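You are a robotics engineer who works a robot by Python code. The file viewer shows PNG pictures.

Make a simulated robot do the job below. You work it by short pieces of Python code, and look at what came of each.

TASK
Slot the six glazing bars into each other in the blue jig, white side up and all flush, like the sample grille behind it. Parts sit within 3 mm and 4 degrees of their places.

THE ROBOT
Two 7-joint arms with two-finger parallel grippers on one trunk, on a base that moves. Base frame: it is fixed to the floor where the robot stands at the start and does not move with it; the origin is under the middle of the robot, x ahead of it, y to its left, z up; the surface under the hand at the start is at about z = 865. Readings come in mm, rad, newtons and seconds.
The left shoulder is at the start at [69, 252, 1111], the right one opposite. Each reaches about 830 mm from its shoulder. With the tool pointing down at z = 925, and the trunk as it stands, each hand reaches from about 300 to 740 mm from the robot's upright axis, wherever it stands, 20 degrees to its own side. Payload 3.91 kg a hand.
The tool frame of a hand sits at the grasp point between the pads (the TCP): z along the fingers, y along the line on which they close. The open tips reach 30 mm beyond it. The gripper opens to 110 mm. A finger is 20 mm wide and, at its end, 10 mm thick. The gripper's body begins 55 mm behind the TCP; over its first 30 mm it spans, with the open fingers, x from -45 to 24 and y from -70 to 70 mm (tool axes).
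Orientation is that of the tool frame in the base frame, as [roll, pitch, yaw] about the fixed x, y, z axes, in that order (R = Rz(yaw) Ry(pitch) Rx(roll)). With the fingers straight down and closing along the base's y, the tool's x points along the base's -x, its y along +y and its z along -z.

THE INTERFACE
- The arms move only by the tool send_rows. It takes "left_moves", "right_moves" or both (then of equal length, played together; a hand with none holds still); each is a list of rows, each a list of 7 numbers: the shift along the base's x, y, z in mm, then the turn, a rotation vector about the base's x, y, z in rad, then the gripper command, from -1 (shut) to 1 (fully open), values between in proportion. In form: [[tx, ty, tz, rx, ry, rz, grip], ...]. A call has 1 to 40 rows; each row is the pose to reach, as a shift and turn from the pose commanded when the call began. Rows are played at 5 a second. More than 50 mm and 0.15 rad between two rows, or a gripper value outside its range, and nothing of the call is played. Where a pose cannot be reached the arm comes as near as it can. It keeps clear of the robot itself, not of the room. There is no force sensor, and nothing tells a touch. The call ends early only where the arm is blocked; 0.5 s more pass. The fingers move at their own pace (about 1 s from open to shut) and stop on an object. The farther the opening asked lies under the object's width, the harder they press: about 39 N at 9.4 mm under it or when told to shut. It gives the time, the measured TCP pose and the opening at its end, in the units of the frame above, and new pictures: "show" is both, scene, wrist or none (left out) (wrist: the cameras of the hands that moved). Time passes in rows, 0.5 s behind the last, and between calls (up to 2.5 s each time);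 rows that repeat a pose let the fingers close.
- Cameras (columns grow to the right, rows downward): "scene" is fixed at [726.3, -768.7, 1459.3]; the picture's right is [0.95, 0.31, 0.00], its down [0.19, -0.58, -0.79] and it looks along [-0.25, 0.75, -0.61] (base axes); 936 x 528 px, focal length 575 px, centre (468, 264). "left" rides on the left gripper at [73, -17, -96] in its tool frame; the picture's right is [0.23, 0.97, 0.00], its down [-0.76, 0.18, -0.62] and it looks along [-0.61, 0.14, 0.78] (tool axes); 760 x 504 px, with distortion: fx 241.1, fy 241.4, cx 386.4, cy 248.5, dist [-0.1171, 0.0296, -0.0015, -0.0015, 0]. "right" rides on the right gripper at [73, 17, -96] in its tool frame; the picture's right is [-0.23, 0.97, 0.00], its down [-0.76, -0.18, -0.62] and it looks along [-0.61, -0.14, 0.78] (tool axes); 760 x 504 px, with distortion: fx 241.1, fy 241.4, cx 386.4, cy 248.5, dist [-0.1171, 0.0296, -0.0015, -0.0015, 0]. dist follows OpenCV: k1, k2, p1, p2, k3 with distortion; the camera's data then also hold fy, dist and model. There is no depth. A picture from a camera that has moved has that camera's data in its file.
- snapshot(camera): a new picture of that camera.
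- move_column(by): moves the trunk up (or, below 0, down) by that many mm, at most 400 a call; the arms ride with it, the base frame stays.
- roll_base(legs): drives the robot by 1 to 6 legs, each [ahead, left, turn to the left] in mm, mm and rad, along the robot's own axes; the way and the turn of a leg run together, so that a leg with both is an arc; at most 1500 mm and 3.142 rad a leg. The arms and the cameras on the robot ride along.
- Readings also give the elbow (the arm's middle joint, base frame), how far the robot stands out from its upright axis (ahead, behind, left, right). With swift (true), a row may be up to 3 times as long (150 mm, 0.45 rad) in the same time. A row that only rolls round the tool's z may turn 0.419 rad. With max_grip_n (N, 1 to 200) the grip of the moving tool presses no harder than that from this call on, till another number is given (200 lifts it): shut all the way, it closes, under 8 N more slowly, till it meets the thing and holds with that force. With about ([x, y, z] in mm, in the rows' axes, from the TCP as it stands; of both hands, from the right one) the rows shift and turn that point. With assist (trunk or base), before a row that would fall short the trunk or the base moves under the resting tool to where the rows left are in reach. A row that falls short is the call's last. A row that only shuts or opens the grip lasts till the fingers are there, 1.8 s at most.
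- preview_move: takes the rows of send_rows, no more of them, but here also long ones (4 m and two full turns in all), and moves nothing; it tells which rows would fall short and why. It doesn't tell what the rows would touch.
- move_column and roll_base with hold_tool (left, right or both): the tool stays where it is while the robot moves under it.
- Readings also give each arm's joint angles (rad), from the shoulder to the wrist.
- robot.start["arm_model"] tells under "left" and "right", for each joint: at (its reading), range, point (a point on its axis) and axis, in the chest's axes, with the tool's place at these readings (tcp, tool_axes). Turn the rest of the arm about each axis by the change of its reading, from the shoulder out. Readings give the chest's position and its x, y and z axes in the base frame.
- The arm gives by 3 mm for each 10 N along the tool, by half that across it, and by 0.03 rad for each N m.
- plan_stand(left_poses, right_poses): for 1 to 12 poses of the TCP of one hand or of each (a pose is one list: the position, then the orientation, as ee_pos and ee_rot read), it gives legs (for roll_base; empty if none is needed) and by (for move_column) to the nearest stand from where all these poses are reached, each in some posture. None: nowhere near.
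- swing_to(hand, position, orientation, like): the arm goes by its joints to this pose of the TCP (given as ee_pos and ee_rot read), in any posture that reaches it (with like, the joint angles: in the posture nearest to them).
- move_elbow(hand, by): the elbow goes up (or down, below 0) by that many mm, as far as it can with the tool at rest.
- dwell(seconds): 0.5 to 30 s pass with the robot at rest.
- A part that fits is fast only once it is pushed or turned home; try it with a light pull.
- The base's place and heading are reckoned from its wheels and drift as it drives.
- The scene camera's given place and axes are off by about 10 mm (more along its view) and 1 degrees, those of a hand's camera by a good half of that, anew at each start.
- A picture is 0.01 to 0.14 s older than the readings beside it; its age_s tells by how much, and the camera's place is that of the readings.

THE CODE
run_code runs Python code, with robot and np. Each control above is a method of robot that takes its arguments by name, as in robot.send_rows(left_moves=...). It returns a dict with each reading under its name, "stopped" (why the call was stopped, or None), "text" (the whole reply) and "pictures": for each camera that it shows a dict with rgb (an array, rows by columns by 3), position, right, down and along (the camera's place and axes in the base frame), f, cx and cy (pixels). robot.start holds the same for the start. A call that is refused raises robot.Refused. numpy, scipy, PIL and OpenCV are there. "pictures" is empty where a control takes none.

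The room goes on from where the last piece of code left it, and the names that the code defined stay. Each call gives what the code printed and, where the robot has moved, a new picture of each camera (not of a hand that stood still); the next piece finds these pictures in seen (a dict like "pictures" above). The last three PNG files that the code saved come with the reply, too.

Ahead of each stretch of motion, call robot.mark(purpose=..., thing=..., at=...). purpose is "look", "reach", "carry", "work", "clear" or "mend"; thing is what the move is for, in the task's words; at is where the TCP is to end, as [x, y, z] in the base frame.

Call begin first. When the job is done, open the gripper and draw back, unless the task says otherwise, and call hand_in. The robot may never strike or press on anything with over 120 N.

Request:
begin()

```text
The code runs in /workdir/runs/start0.
time_s: 0.0
left_ee_pos: [517.4, 252.5, 1114.9]
left_ee_rot: [-3.141, 0.0, -3.141]
left_gripper_width: 110.1
left_joint angles: [2.267, 0.738, -1.25, 1.602, 1.742, -2.011, 0.927]
left_elbow: [330.9, 455.6, 1172.0]
right_ee_pos: [470.3, -78.2, 1114.2]
right_ee_rot: [3.141, 0.0, 3.14]
right_gripper_width: 110.1
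right_joint angles: [2.307, 0.386, -1.281, 1.649, -1.312, 1.922, -1.799]
right_elbow: [377.9, -347.1, 1192.3]
trunk travel left (down, up): [-375.0, 139.0]
robot x, y, heading: [4.1, -2.2, 0.003]
stands out: [570.0, 300.0, 531.0, 421.0]
chest position: [51.3, 0.2, 1119.8]
chest axes: [[0.8749, 0.0, -0.4843], [0.0, 1.0, 0.0], [0.4843, 0.0, 0.8749]]
at 0 s; pictures: scene, right, left
```

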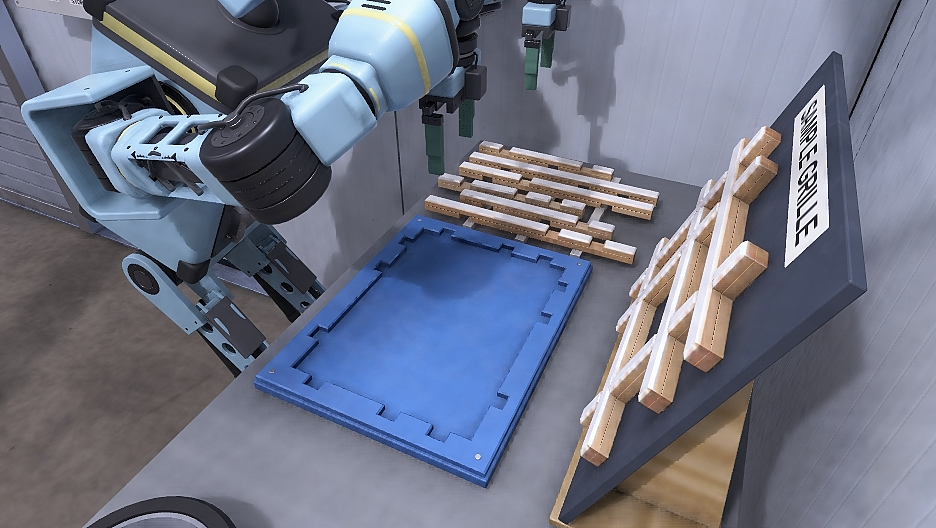

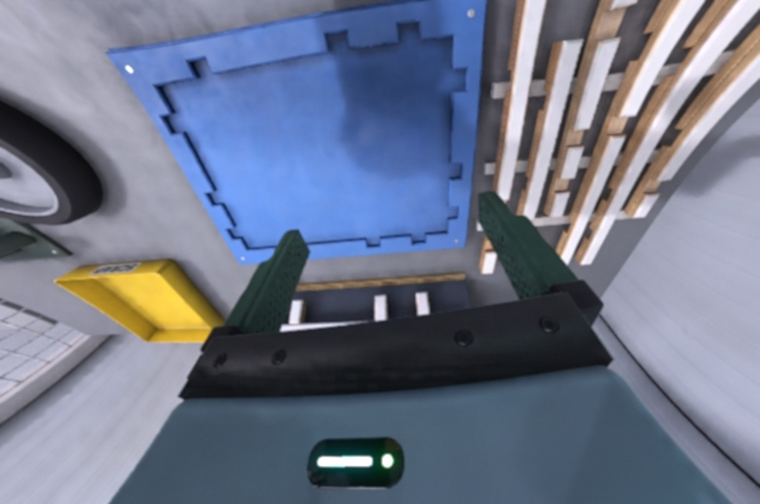

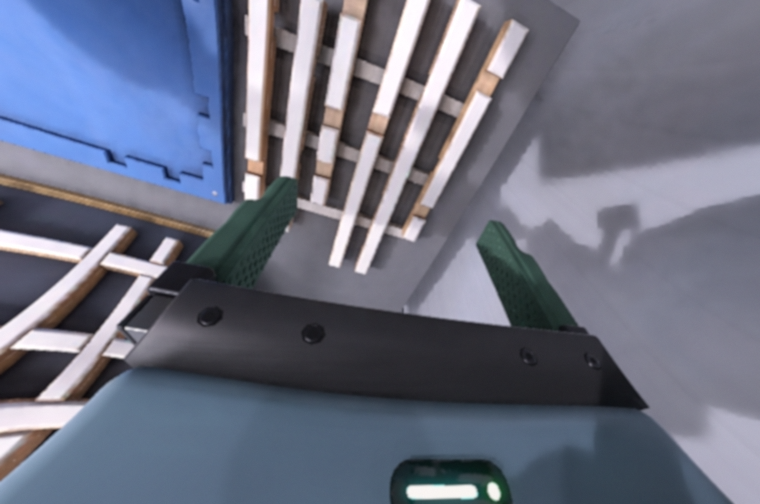

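```python
import cv2, os, json
from PIL import Image
print(robot.start.keys())
for k,v in robot.start['pictures'].items():
    print(k,{a:(b if a!='rgb' else b.shape) for a,b in v.items()})
print(robot.start['arm_model'])
P0=robot.start['pictures']
def crop(pic,box,s,name):
    rgb=pic['rgb'] if isinstance(pic,dict) else pic
    x0,y0,x1,y1=box
    im=cv2.resize(rgb[y0:y1,x0:x1],None,fx=s,fy=s,interpolation=cv2.INTER_CUBIC)
    Image.fromarray(im).save(name)
crop(P0['scene'],(410,125,680,285),5,'a.png')
crop(P0['scene'],(560,110,800,480),3,'b.png')
crop(P0['scene'],(240,200,610,500),4,'c.png')
print(os.getcwd())
```

```text
dict_keys(['stopped', 'text', 'time_s', 'left_ee_pos', 'left_ee_rot', 'left_gripper_width', 'left_joint angles', 'left_elbow', 'right_ee_pos', 'right_ee_rot', 'right_gripper_width', 'right_joint angles', 'right_elbow', 'trunk travel left (down, up)', 'robot x, y, heading', 'stands out', 'chest position', 'chest axes', 'pictures', 'arm_model'])
scene {'position': array([ 726.3, -768.7, 1459.3]), 'right': array([0.9496, 0.3135, 0.    ]), 'down': array([ 0.1924, -0.5827, -0.7896]), 'along': array([-0.2476,  0.7498, -0.6137]), 'f': 575.0, 'cx': 468.0, 'cy': 264.0, 'age_s': 0.078, 'rgb': (528, 936, 3)}
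right {'position': array([ 398.5,  -62.6, 1211. ]), 'right': array([ 2.269e-01,  9.739e-01, -6.000e-04]), 'down': array([ 0.7624, -0.1773,  0.6224]), 'along': array([ 0.6061, -0.1417, -0.7827]), 'f': 241.1, 'cx': 386.4, 'cy': 248.5, 'fy': 241.4, 'dist': array([-0.1171,  0.0296, -0.0015, -0.0015,  0.    ]), 'model': 'radial', 'age_s': 0.049, 'rgb': (504, 760, 3)}
left {'position': array([ 445.2,  236.5, 1210.5]), 'right': array([-0.2293,  0.9733, -0.001 ]), 'down': array([0.7616, 0.1801, 0.6226]), 'along': array([ 0.6061,  0.1419, -0.7826]), 'f': 241.1, 'cx': 386.4, 'cy': 248.5, 'fy': 241.4, 'dist': array([-0.1171,  0.0296, -0.0015, -0.0015,  0.    ]), 'model': 'radial', 'age_s': 0.038, 'rgb': (504, 760, 3)}
{'left': {'at': [2.26648, 0.7381, -1.25018, 1.60151, 1.74149, -2.0101, 0.92625], 'range': [[-1.15192, 2.96706], [-0.40143, 2.56563], [-2.56563, 2.56563], [0.03491, 2.51327], [-2.86234, 2.86234], [-2.00713, 2.00713], [-3.00197, 3.00197]], 'point': [[20.0, 182.0, 0.0], [20.0, 252.0, 0.0], [76.7, 319.2, 47.3], [217.6, 454.9, 177.3], [261.6, 403.4, 254.7], [318.1, 252.5, 387.6], [344.7, 252.4, 339.5]], 'axis': [[0.0, -1.0, 0.0], [-0.6408, 0.0, 0.7677], [-0.5679, -0.6729, -0.4741], [0.771, -0.2331, -0.5927], [-0.2707, 0.7224, -0.6363], [-0.699, -0.6019, -0.3861], [-0.4839, 0.0007, 0.8751]], 'slides': [False, False, False, False, False, False, False], 'tcp': [410.0, 252.3, 221.3], 'tool_axes': [[-0.8751, -0.0014, -0.4839], [-0.0009, 1.0, -0.0013], [0.4839, -0.0007, -0.8751]]}, 'right': {'at': [2.30767, 0.38537, -1.28055, 1.64986, -1.31214, 1.92126, -1.79943], 'range': [[-1.15192, 2.96706], [-0.40143, 2.56563], [-2.56563, 2.56563], [0.03491, 2.51327], [-2.86234, 2.86234], [-2.00713, 2.00713], [-3.00197, 3.00197]], 'point': [[20.0, -182.0, 0.0], [20.0, -252.0, 0.0], [88.5, -289.5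, 62.2], [250.6, -350.5, 220.8], [273.3, -269.7, 280.2], [277.5, -78.6, 364.5], [304.1, -78.6, 316.3]], 'axis': [[0.0, -1.0, 0.0], [0.6719, 0.0, -0.7406], [0.6863, -0.3759, 0.6226], [-0.7235, -0.2652, 0.6374], [0.02, 0.9148, 0.4034], [-0.8522, 0.2266, -0.4716], [0.4842, 0.0, -0.8749]], 'slides': [False, False, False, False, False, False, False], 'tcp': [369.5, -78.6, 198.2], 'tool_axes': [[-0.8749, 0.0, -0.4842], [0.0, 1.0, 0.0], [0.4842, 0.0, -0.8749]]}}
/workdir/runs/start0
at 0 s; pictures: a.png, b.png, c.png
```

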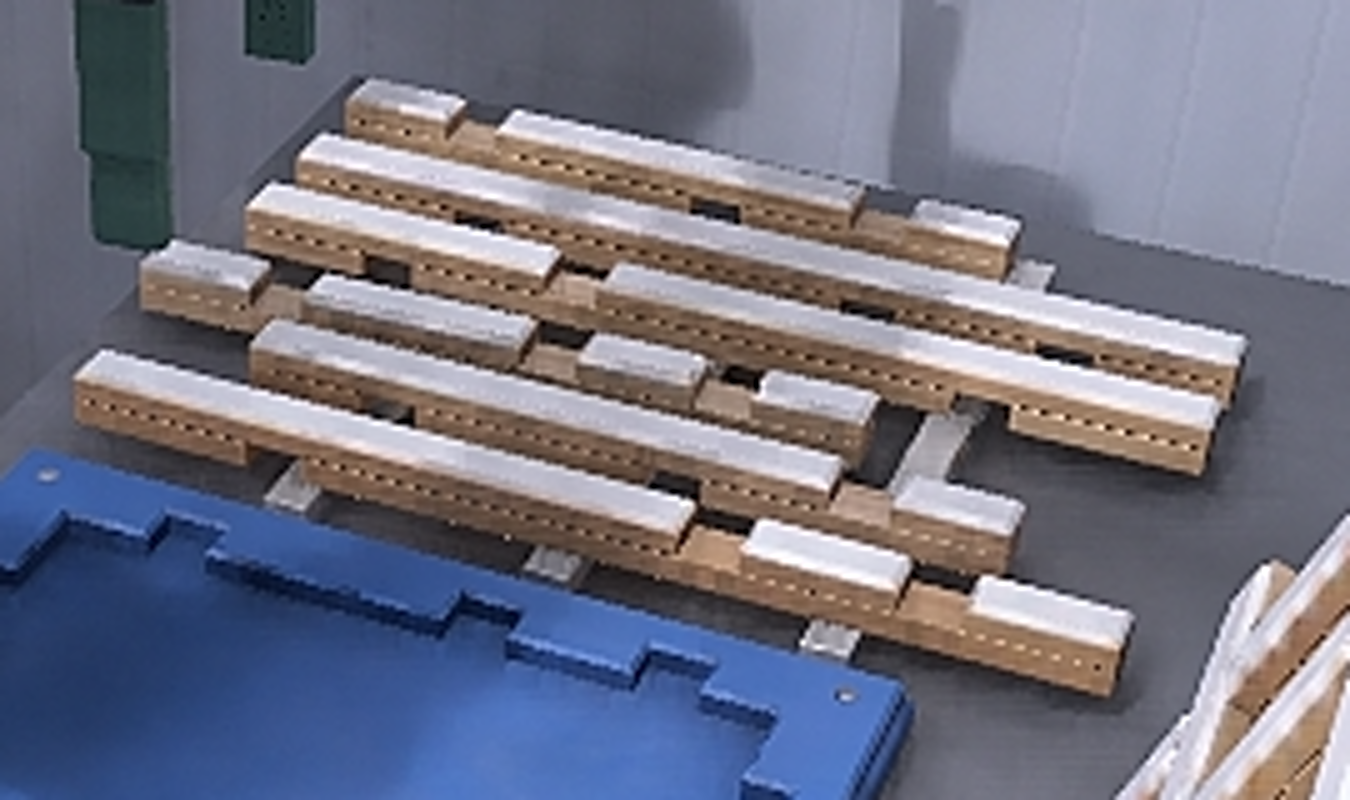

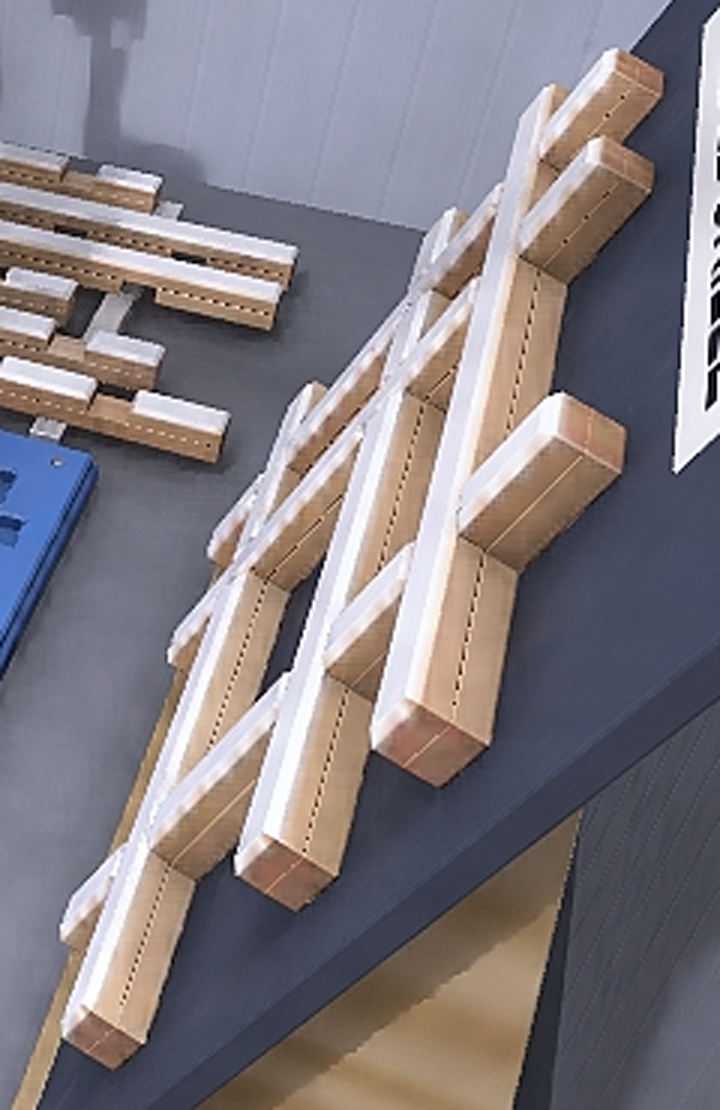

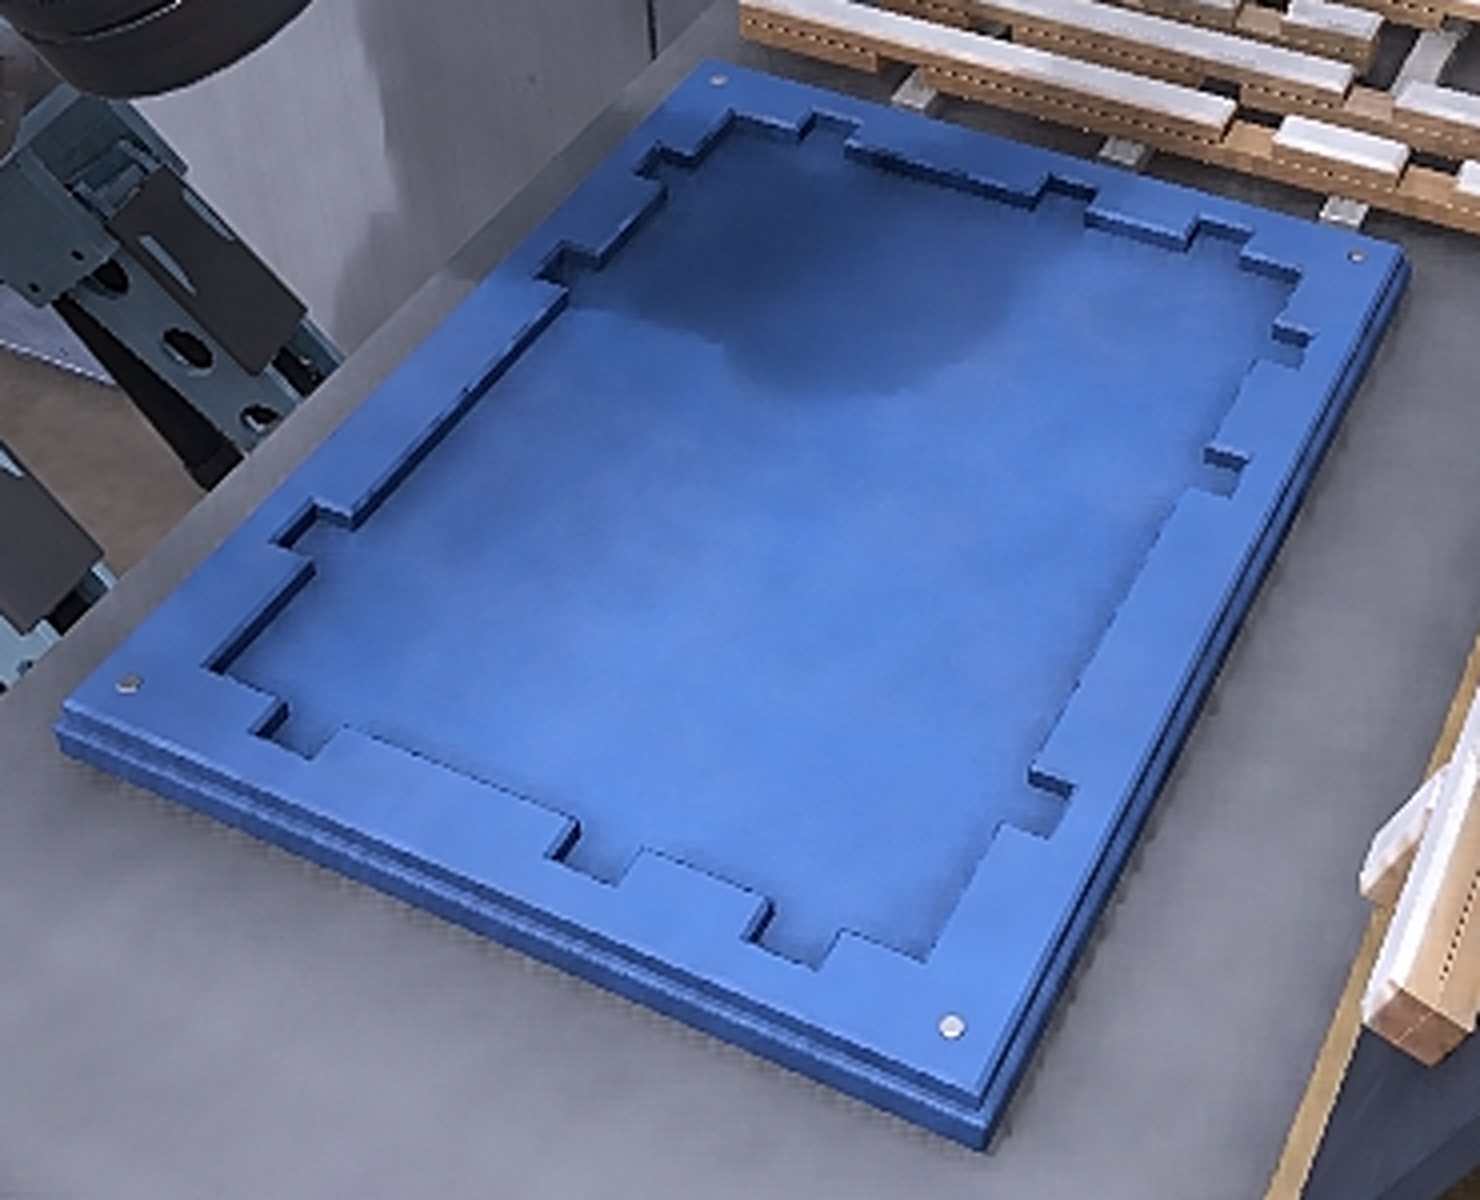

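```python
from scipy.spatial.transform import Rotation as Rot
from scipy.optimize import least_squares
def camR(p):
    R=np.array([p['right'],p['down'],p['along']],float)
    U,_,V=np.linalg.svd(R); return U@V
def proj(p,X):
    X=np.asarray(X,float); sh=X.shape
    c=(X.reshape(-1,3)-p['position'])@camR(p).T
    z=np.where(c[:,2]>1e-3,c[:,2],1e-3)
    x=c[:,0]/z; y=c[:,1]/z
    if 'dist' in p:
        k1,k2,p1,p2,k3=p['dist']; r2=x*x+y*y
        f=1+k1*r2+k2*r2*r2+k3*r2**3
        x,y=x*f+2*p1*x*y+p2*(r2+2*x*x), y*f+p1*(r2+2*y*y)+2*p2*x*y
    return np.stack([p['f']*x+p['cx'],p.get('fy',p['f'])*y+p['cy']],-1).reshape(sh[:-1]+(2,))
def ray(p,uv):
    uv=np.asarray(uv,float).reshape(-1,2)
    xd=(uv[:,0]-p['cx'])/p['f']; yd=(uv[:,1]-p['cy'])/p.get('fy',p['f'])
    x,y=xd.copy(),yd.copy()
    if 'dist' in p:
        k1,k2,p1,p2,k3=p['dist']
        for i in range(50):
            r2=x*x+y*y; f=1+k1*r2+k2*r2*r2+k3*r2**3
            x=(xd-2*p1*x*y-p2*(r2+2*x*x))/f; y=(yd-p1*(r2+2*y*y)-2*p2*x*y)/f
    d=np.stack([x,y,np.ones_like(x)],-1)@camR(p)
    return d/np.linalg.norm(d,axis=1,keepdims=True)
def onz(p,uv,z):
    d=ray(p,uv); t=(z-p['position'][2])/d[:,2]
    return p['position']+d*t[:,None]
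def topview(p,z,xr,yr,s):
    # image: up=+x, left=+y
    xs=xr[1]-np.arange(int((xr[1]-xr[0])*s))/s; ys=yr[1]-np.arange(int((yr[1]-yr[0])*s))/s
    X,Y=np.meshgrid(xs,ys,indexing='ij')
    uv=proj(p,np.stack([X,Y,np.full_like(X,z)],-1)).astype(np.float32)
    return cv2.remap(p['rgb'],uv[...,0],uv[...,1],cv2.INTER_CUBIC)
def grid(im,xr,yr,s,step=50):
    im=im.copy()
    for x in range(int(np.ceil(xr[0]/step)*step),int(xr[1])+1,step):
        r=int(round((xr[1]-x)*s)); cv2.line(im,(0,r),(12,r),(255,255,0),1); cv2.putText(im,str(x),(14,r+4),0,0.4,(255,255,0),1)
        for y in range(int(np.ceil(yr[0]/step)*step),int(yr[1])+1,step):
            c=int(round((yr[1]-y)*s)); cv2.drawMarker(im,(c,r),(255,0,0),cv2.MARKER_CROSS,5,1)
    for y in range(int(np.ceil(yr[0]/step)*step),int(yr[1])+1,step):
        c=int(round((yr[1]-y)*s)); cv2.putText(im,str(y),(c-10,14),0,0.4,(255,255,0),1)
    return im
xr=(250,800);yr=(-420,420)
for k,n in (('scene','a'),('right','b'),('left','c')):
    Image.fromarray(grid(topview(P0[k],875,xr,yr,1.7),xr,yr,1.7)).save(n+'.png')
```

```text
at 0 s; pictures: a.png, b.png, c.png
```

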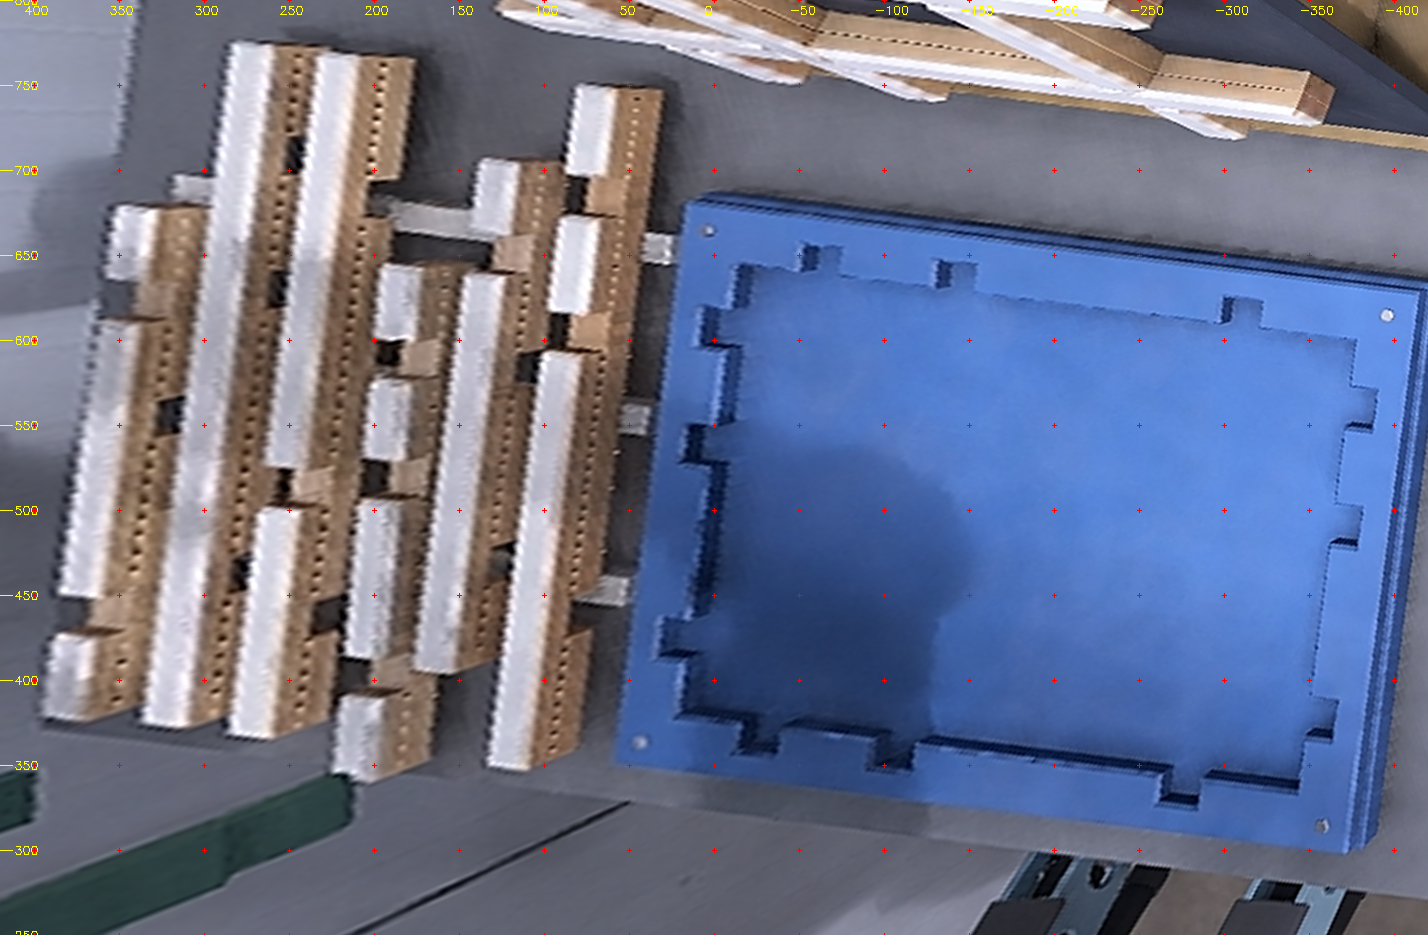

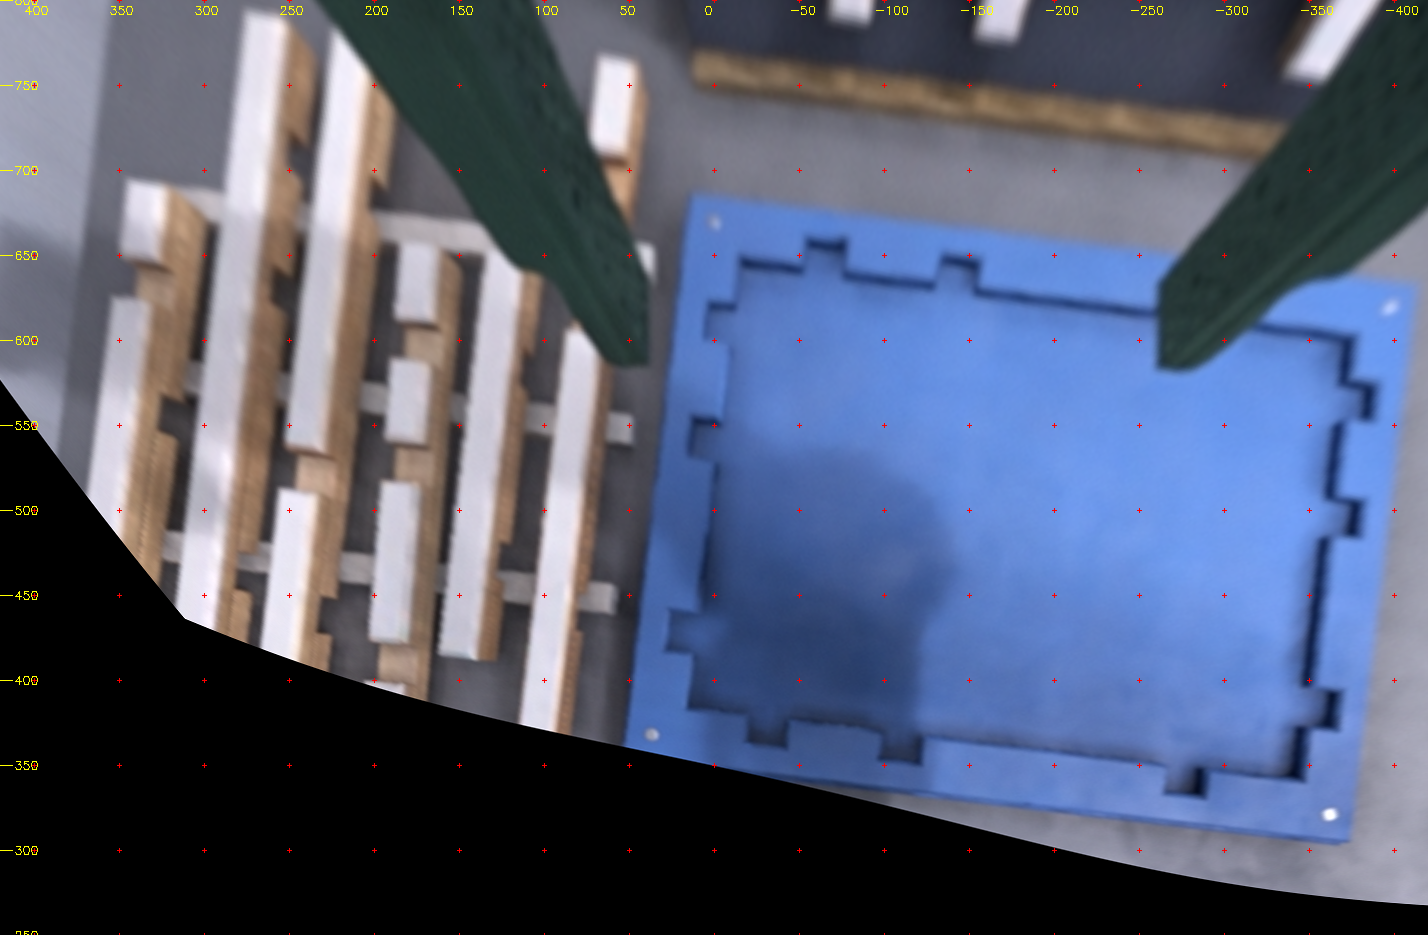

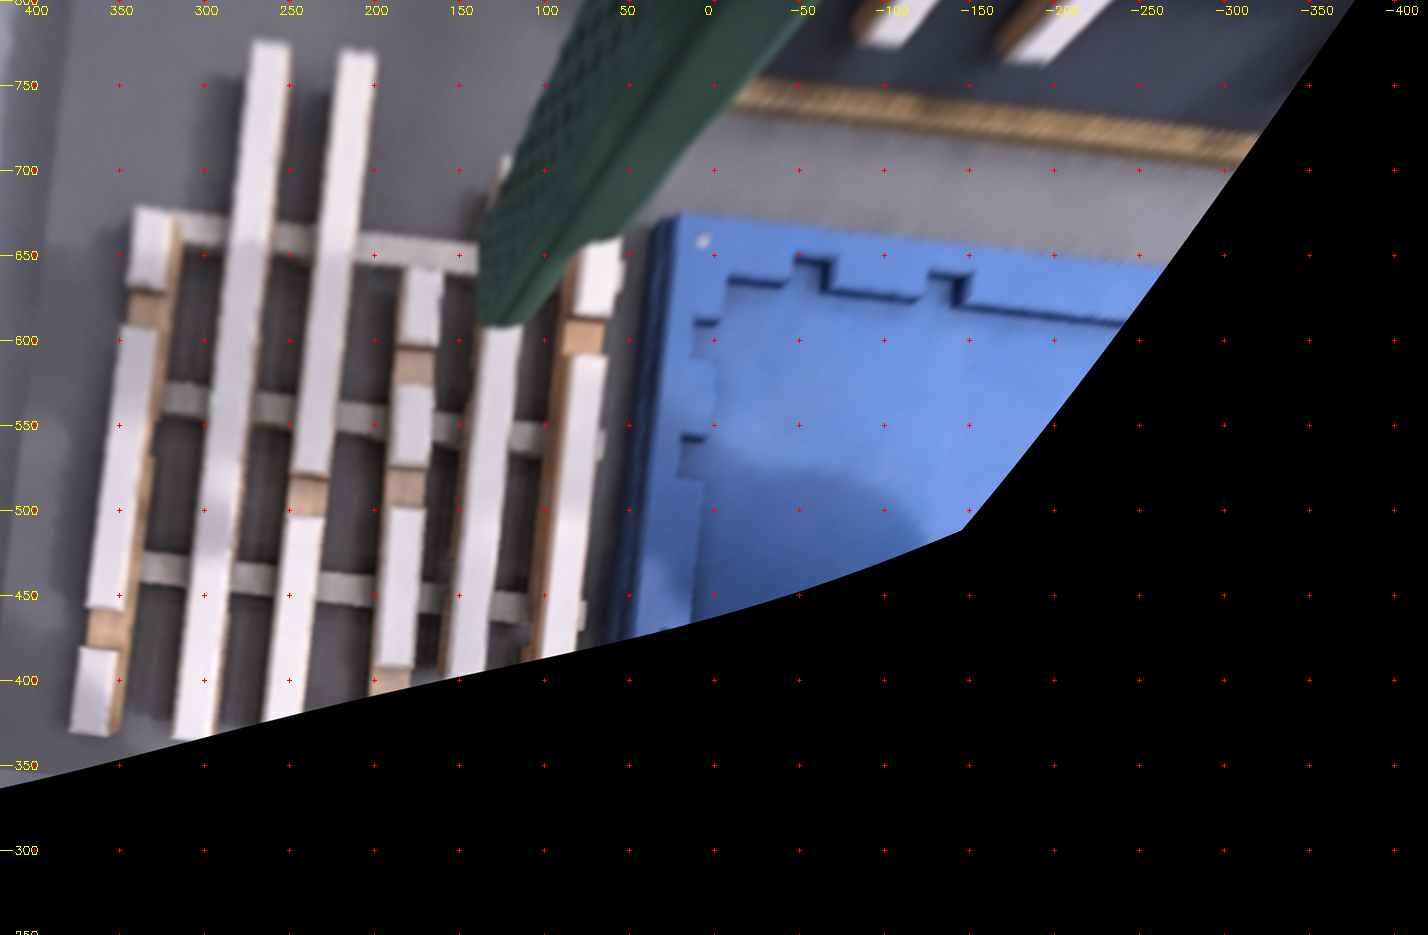

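```python
import time
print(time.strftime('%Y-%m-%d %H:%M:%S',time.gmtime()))
def snap(cam,n=4):
    ps=[robot.snapshot(camera=cam) for i in range(n)]
    p=dict(ps[-1]['pictures'][cam])
    st=np.array([q['pictures'][cam]['rgb'] for q in ps]).astype(np.float32)
    p['rgbf']=st.mean(0); p['rgb']=np.clip(p['rgbf']+0.5,0,255).astype(np.uint8); p['sd']=st.std(0).mean()
    p['reply']={k:v for k,v in ps[-1].items() if k!='pictures'}
    return p
S0={c:snap(c,6) for c in ('scene','left','right')}
for c in S0: print(c,S0[c]['sd'],S0[c]['position'],S0[c]['reply'])
crop(S0['scene'],(415,130,555,240),10,'a.png')
crop(S0['scene'],(535,160,675,270),10,'b.png')
crop(S0['left'],(220,0,560,290),4,'c.png')
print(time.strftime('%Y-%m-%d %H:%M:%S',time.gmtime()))
```

```text
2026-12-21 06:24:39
scene 0.6596807 [ 726.3 -768.7 1459.3] {'stopped': None, 'text': 'taken', 'taken': ''}
left 4.922479 [ 445.2  236.5 1210.5] {'stopped': None, 'text': 'taken', 'taken': ''}
right 4.2001367 [ 398.5  -62.6 1211. ] {'stopped': None, 'text': 'taken', 'taken': ''}
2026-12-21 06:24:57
at 0 s; pictures: a.png, b.png, c.png
```

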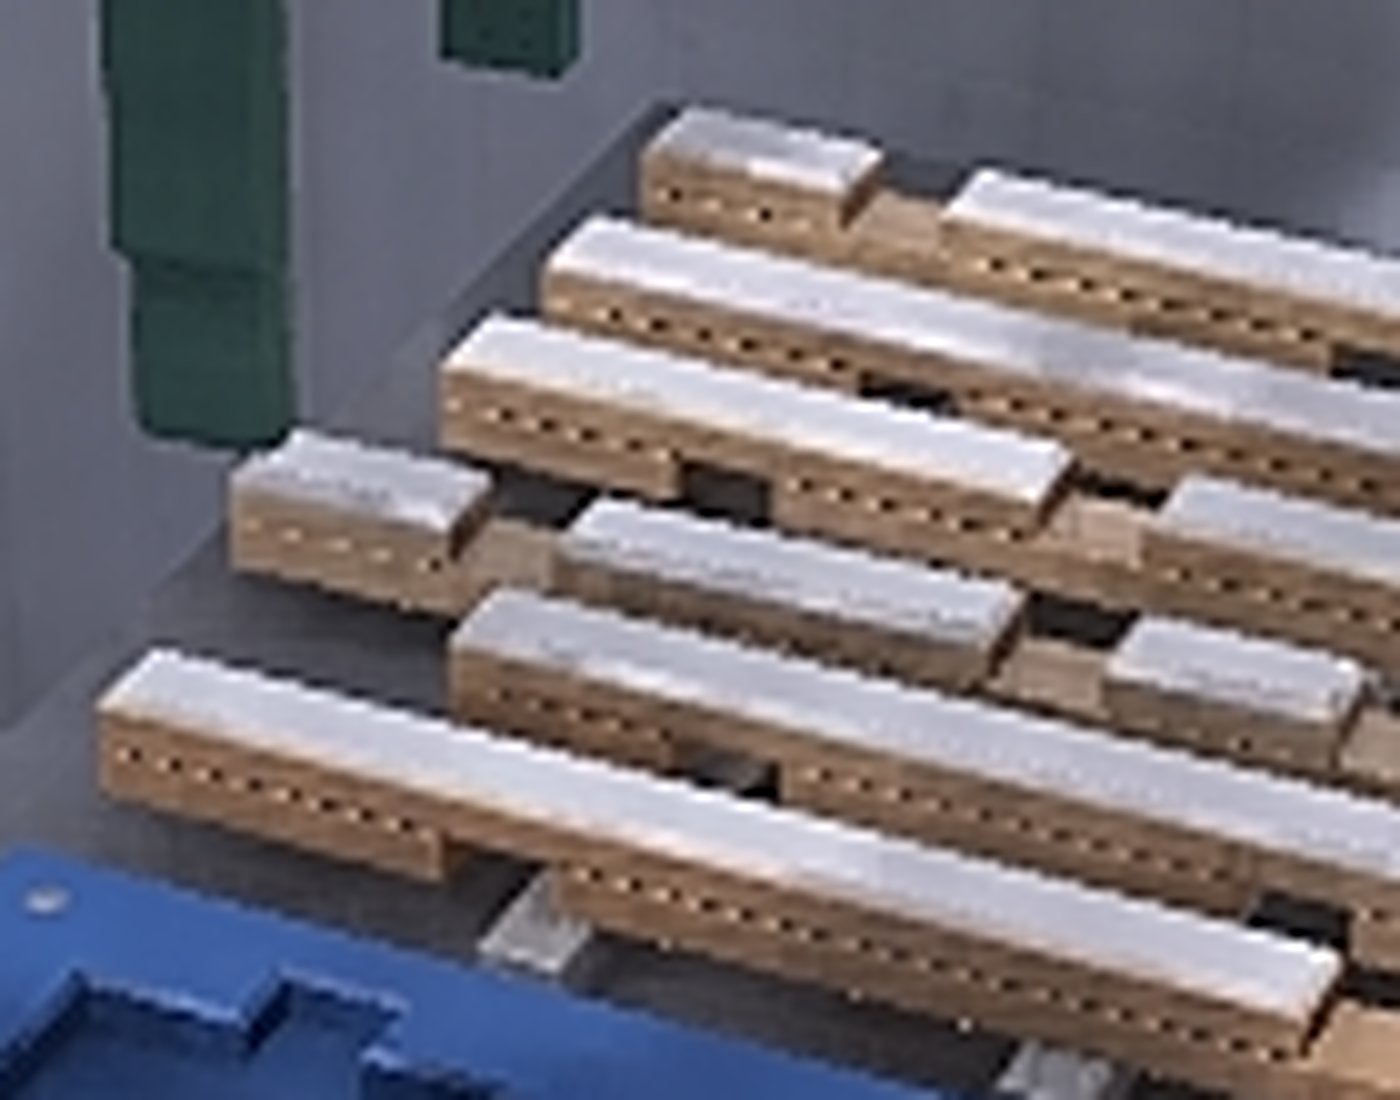

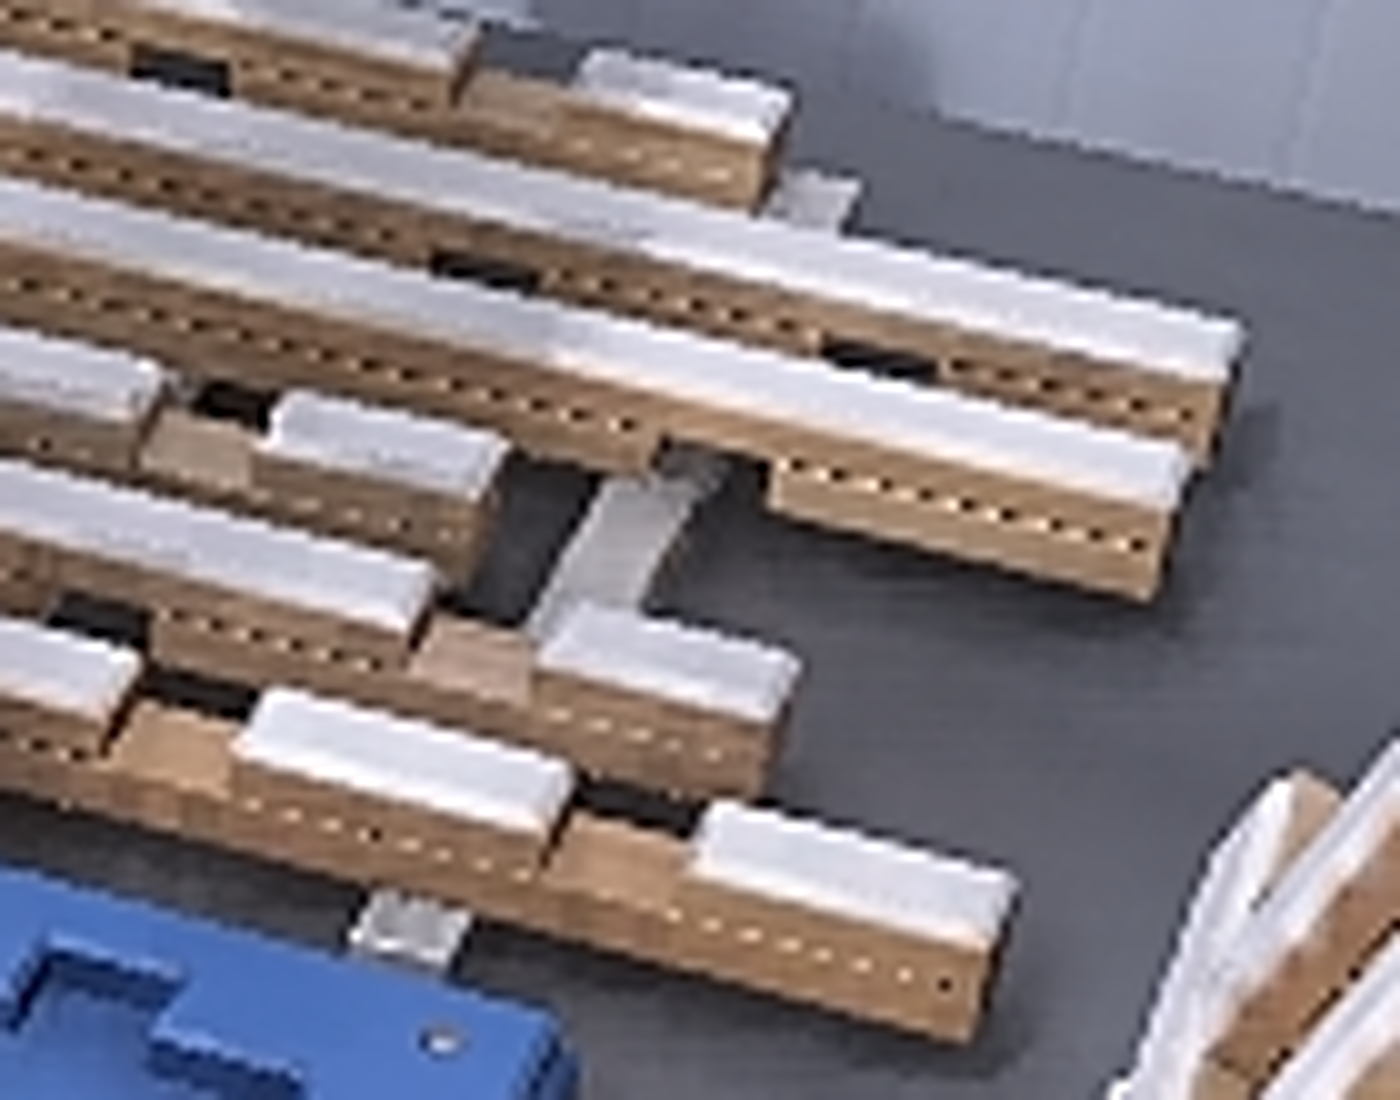

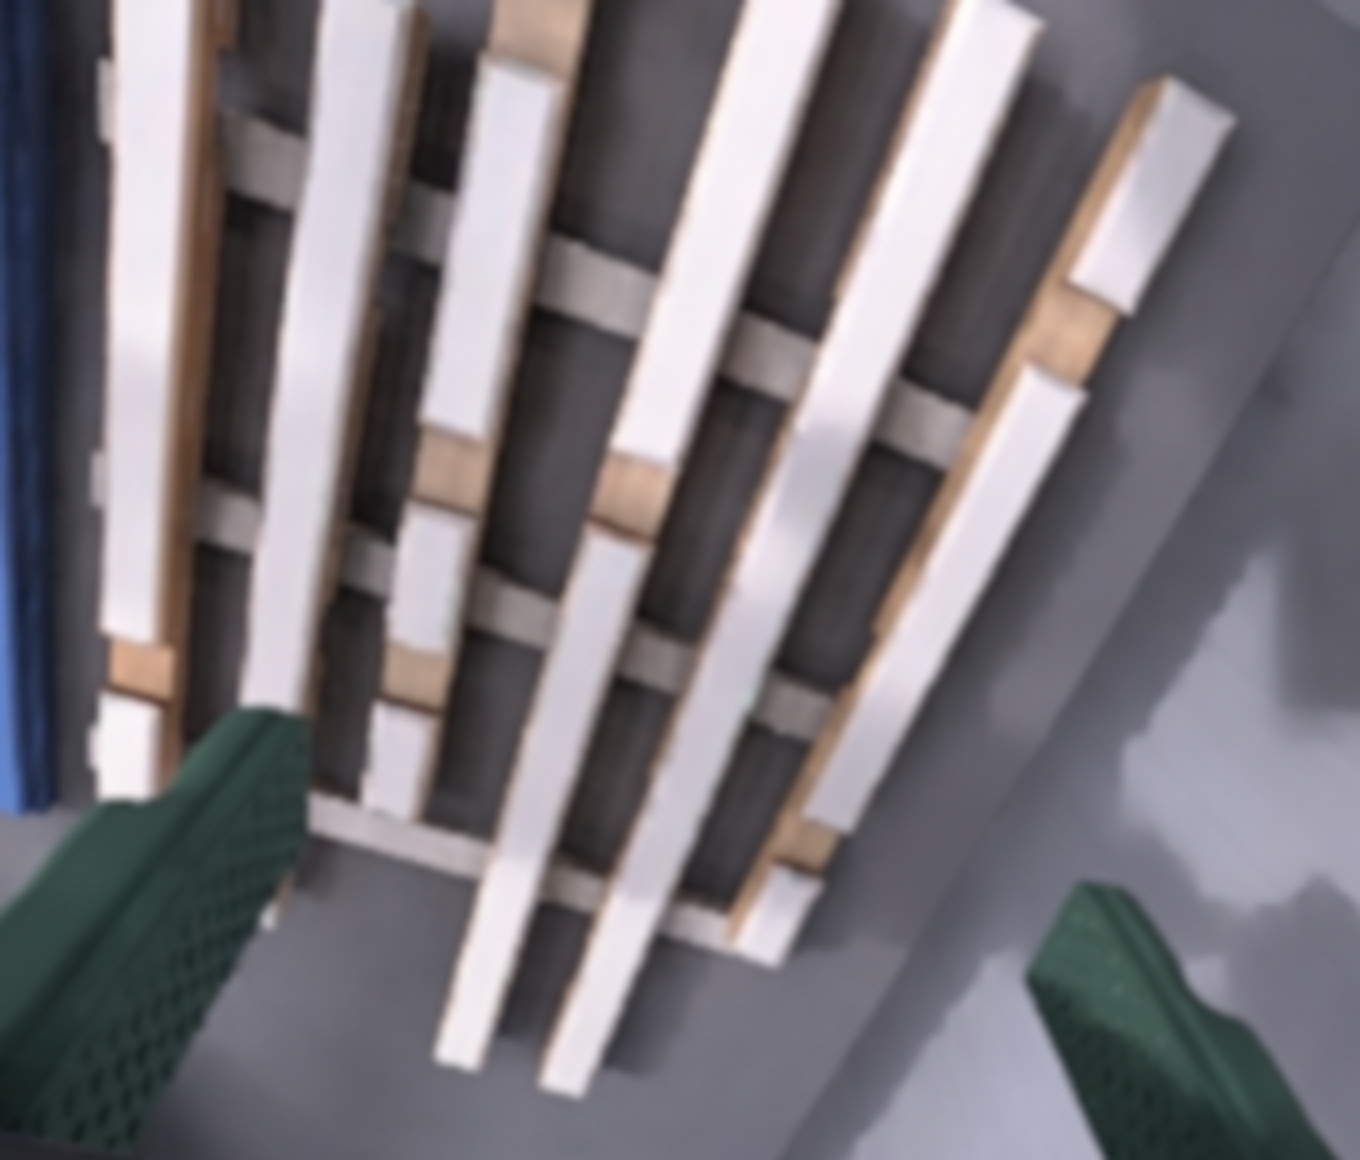

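```python
def Rrpy(r): return Rot.from_euler('xyz',r).as_matrix()
def tool_of(rep,h): return np.array(rep[h+'_ee_pos'],float),Rrpy(rep[h+'_ee_rot'])
CAMT={}
for h in ('left','right'):
    t,R=tool_of(robot.start,h); p=P0[h]
    print(h,R.T@(p['position']-t), camR(p)@R)
    CAMT[h]=(R.T@(p['position']-t), camR(p)@R)
def overlay(p,segs,box,s,name,col=(255,0,0),pts=None):
    x0,y0,x1,y1=box
    im=cv2.resize(p['rgb'][y0:y1,x0:x1],None,fx=s,fy=s,interpolation=cv2.INTER_CUBIC).copy()
    for a,b in segs:
        X=np.linspace(a,b,12); uv=(proj(p,X)-[x0,y0]+0.5)*s-0.5
        if np.abs(uv).max()>1e5: continue
        cv2.polylines(im,[np.round(uv*16).astype(np.int32)],False,col,1,cv2.LINE_AA,4)
    if pts is not None:
        for q in pts:
            q=(np.array(q)-[x0,y0]+0.5)*s-0.5
            cv2.circle(im,tuple(np.round(q*16).astype(int)),24,(0,255,0),-1,cv2.LINE_AA,4)
    if name: Image.fromarray(im).save(name)
    return im
def boxsegs(lo,hi,t=np.zeros(3),R=np.eye(3)):
    c=np.array([[x,y,z] for x in (lo[0],hi[0]) for y in (lo[1],hi[1]) for z in (lo[2],hi[2])])@R.T+t
    return [(c[i],c[j]) for i in range(8) for j in range(i) if bin(i^j).count('1')==1]
for h,n in (('left','a'),('right','b')):
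    t,R=tool_of(robot.start,h)
    sg=boxsegs((-10,55,-30),(10,65,30),t,R)+boxsegs((-10,-65,-30),(10,-55,30),t,R)
    p=dict(S0[h]); p['rgb']=(255*(p['rgb']/255.)**0.6).astype(np.uint8)
    overlay(p,sg,(160,160,620,360),3,n+'.png')
sg=[]
for h in ('left','right'):
    t,R=tool_of(robot.start,h)
    sg+=boxsegs((-10,55,-30),(10,65,30),t,R)+boxsegs((-10,-65,-30),(10,-55,30),t,R)
p=dict(S0['scene']); p['rgb']=(255*(p['rgb']/255.)**0.6).astype(np.uint8)
overlay(p,sg,(400,0,590,190),6,'c.png')
```

```text
left [ 72.20946978 -16.01386248 -95.59052611] [[ 2.28722607e-01  9.73491526e-01  4.66855223e-04]
 [-7.61697591e-01  1.79260052e-01 -6.22641642e-01]
 [-6.06220051e-01  1.42056617e-01  7.82506976e-01]]
right [ 71.82475432  15.54299388 -96.79080539] [[-0.22537682  0.97427098  0.00116267]
 [-0.76264221 -0.17567814 -0.62250627]
 [-0.60628553 -0.14118518  0.78261395]]
at 0 s; pictures: a.png, b.png, c.png
```

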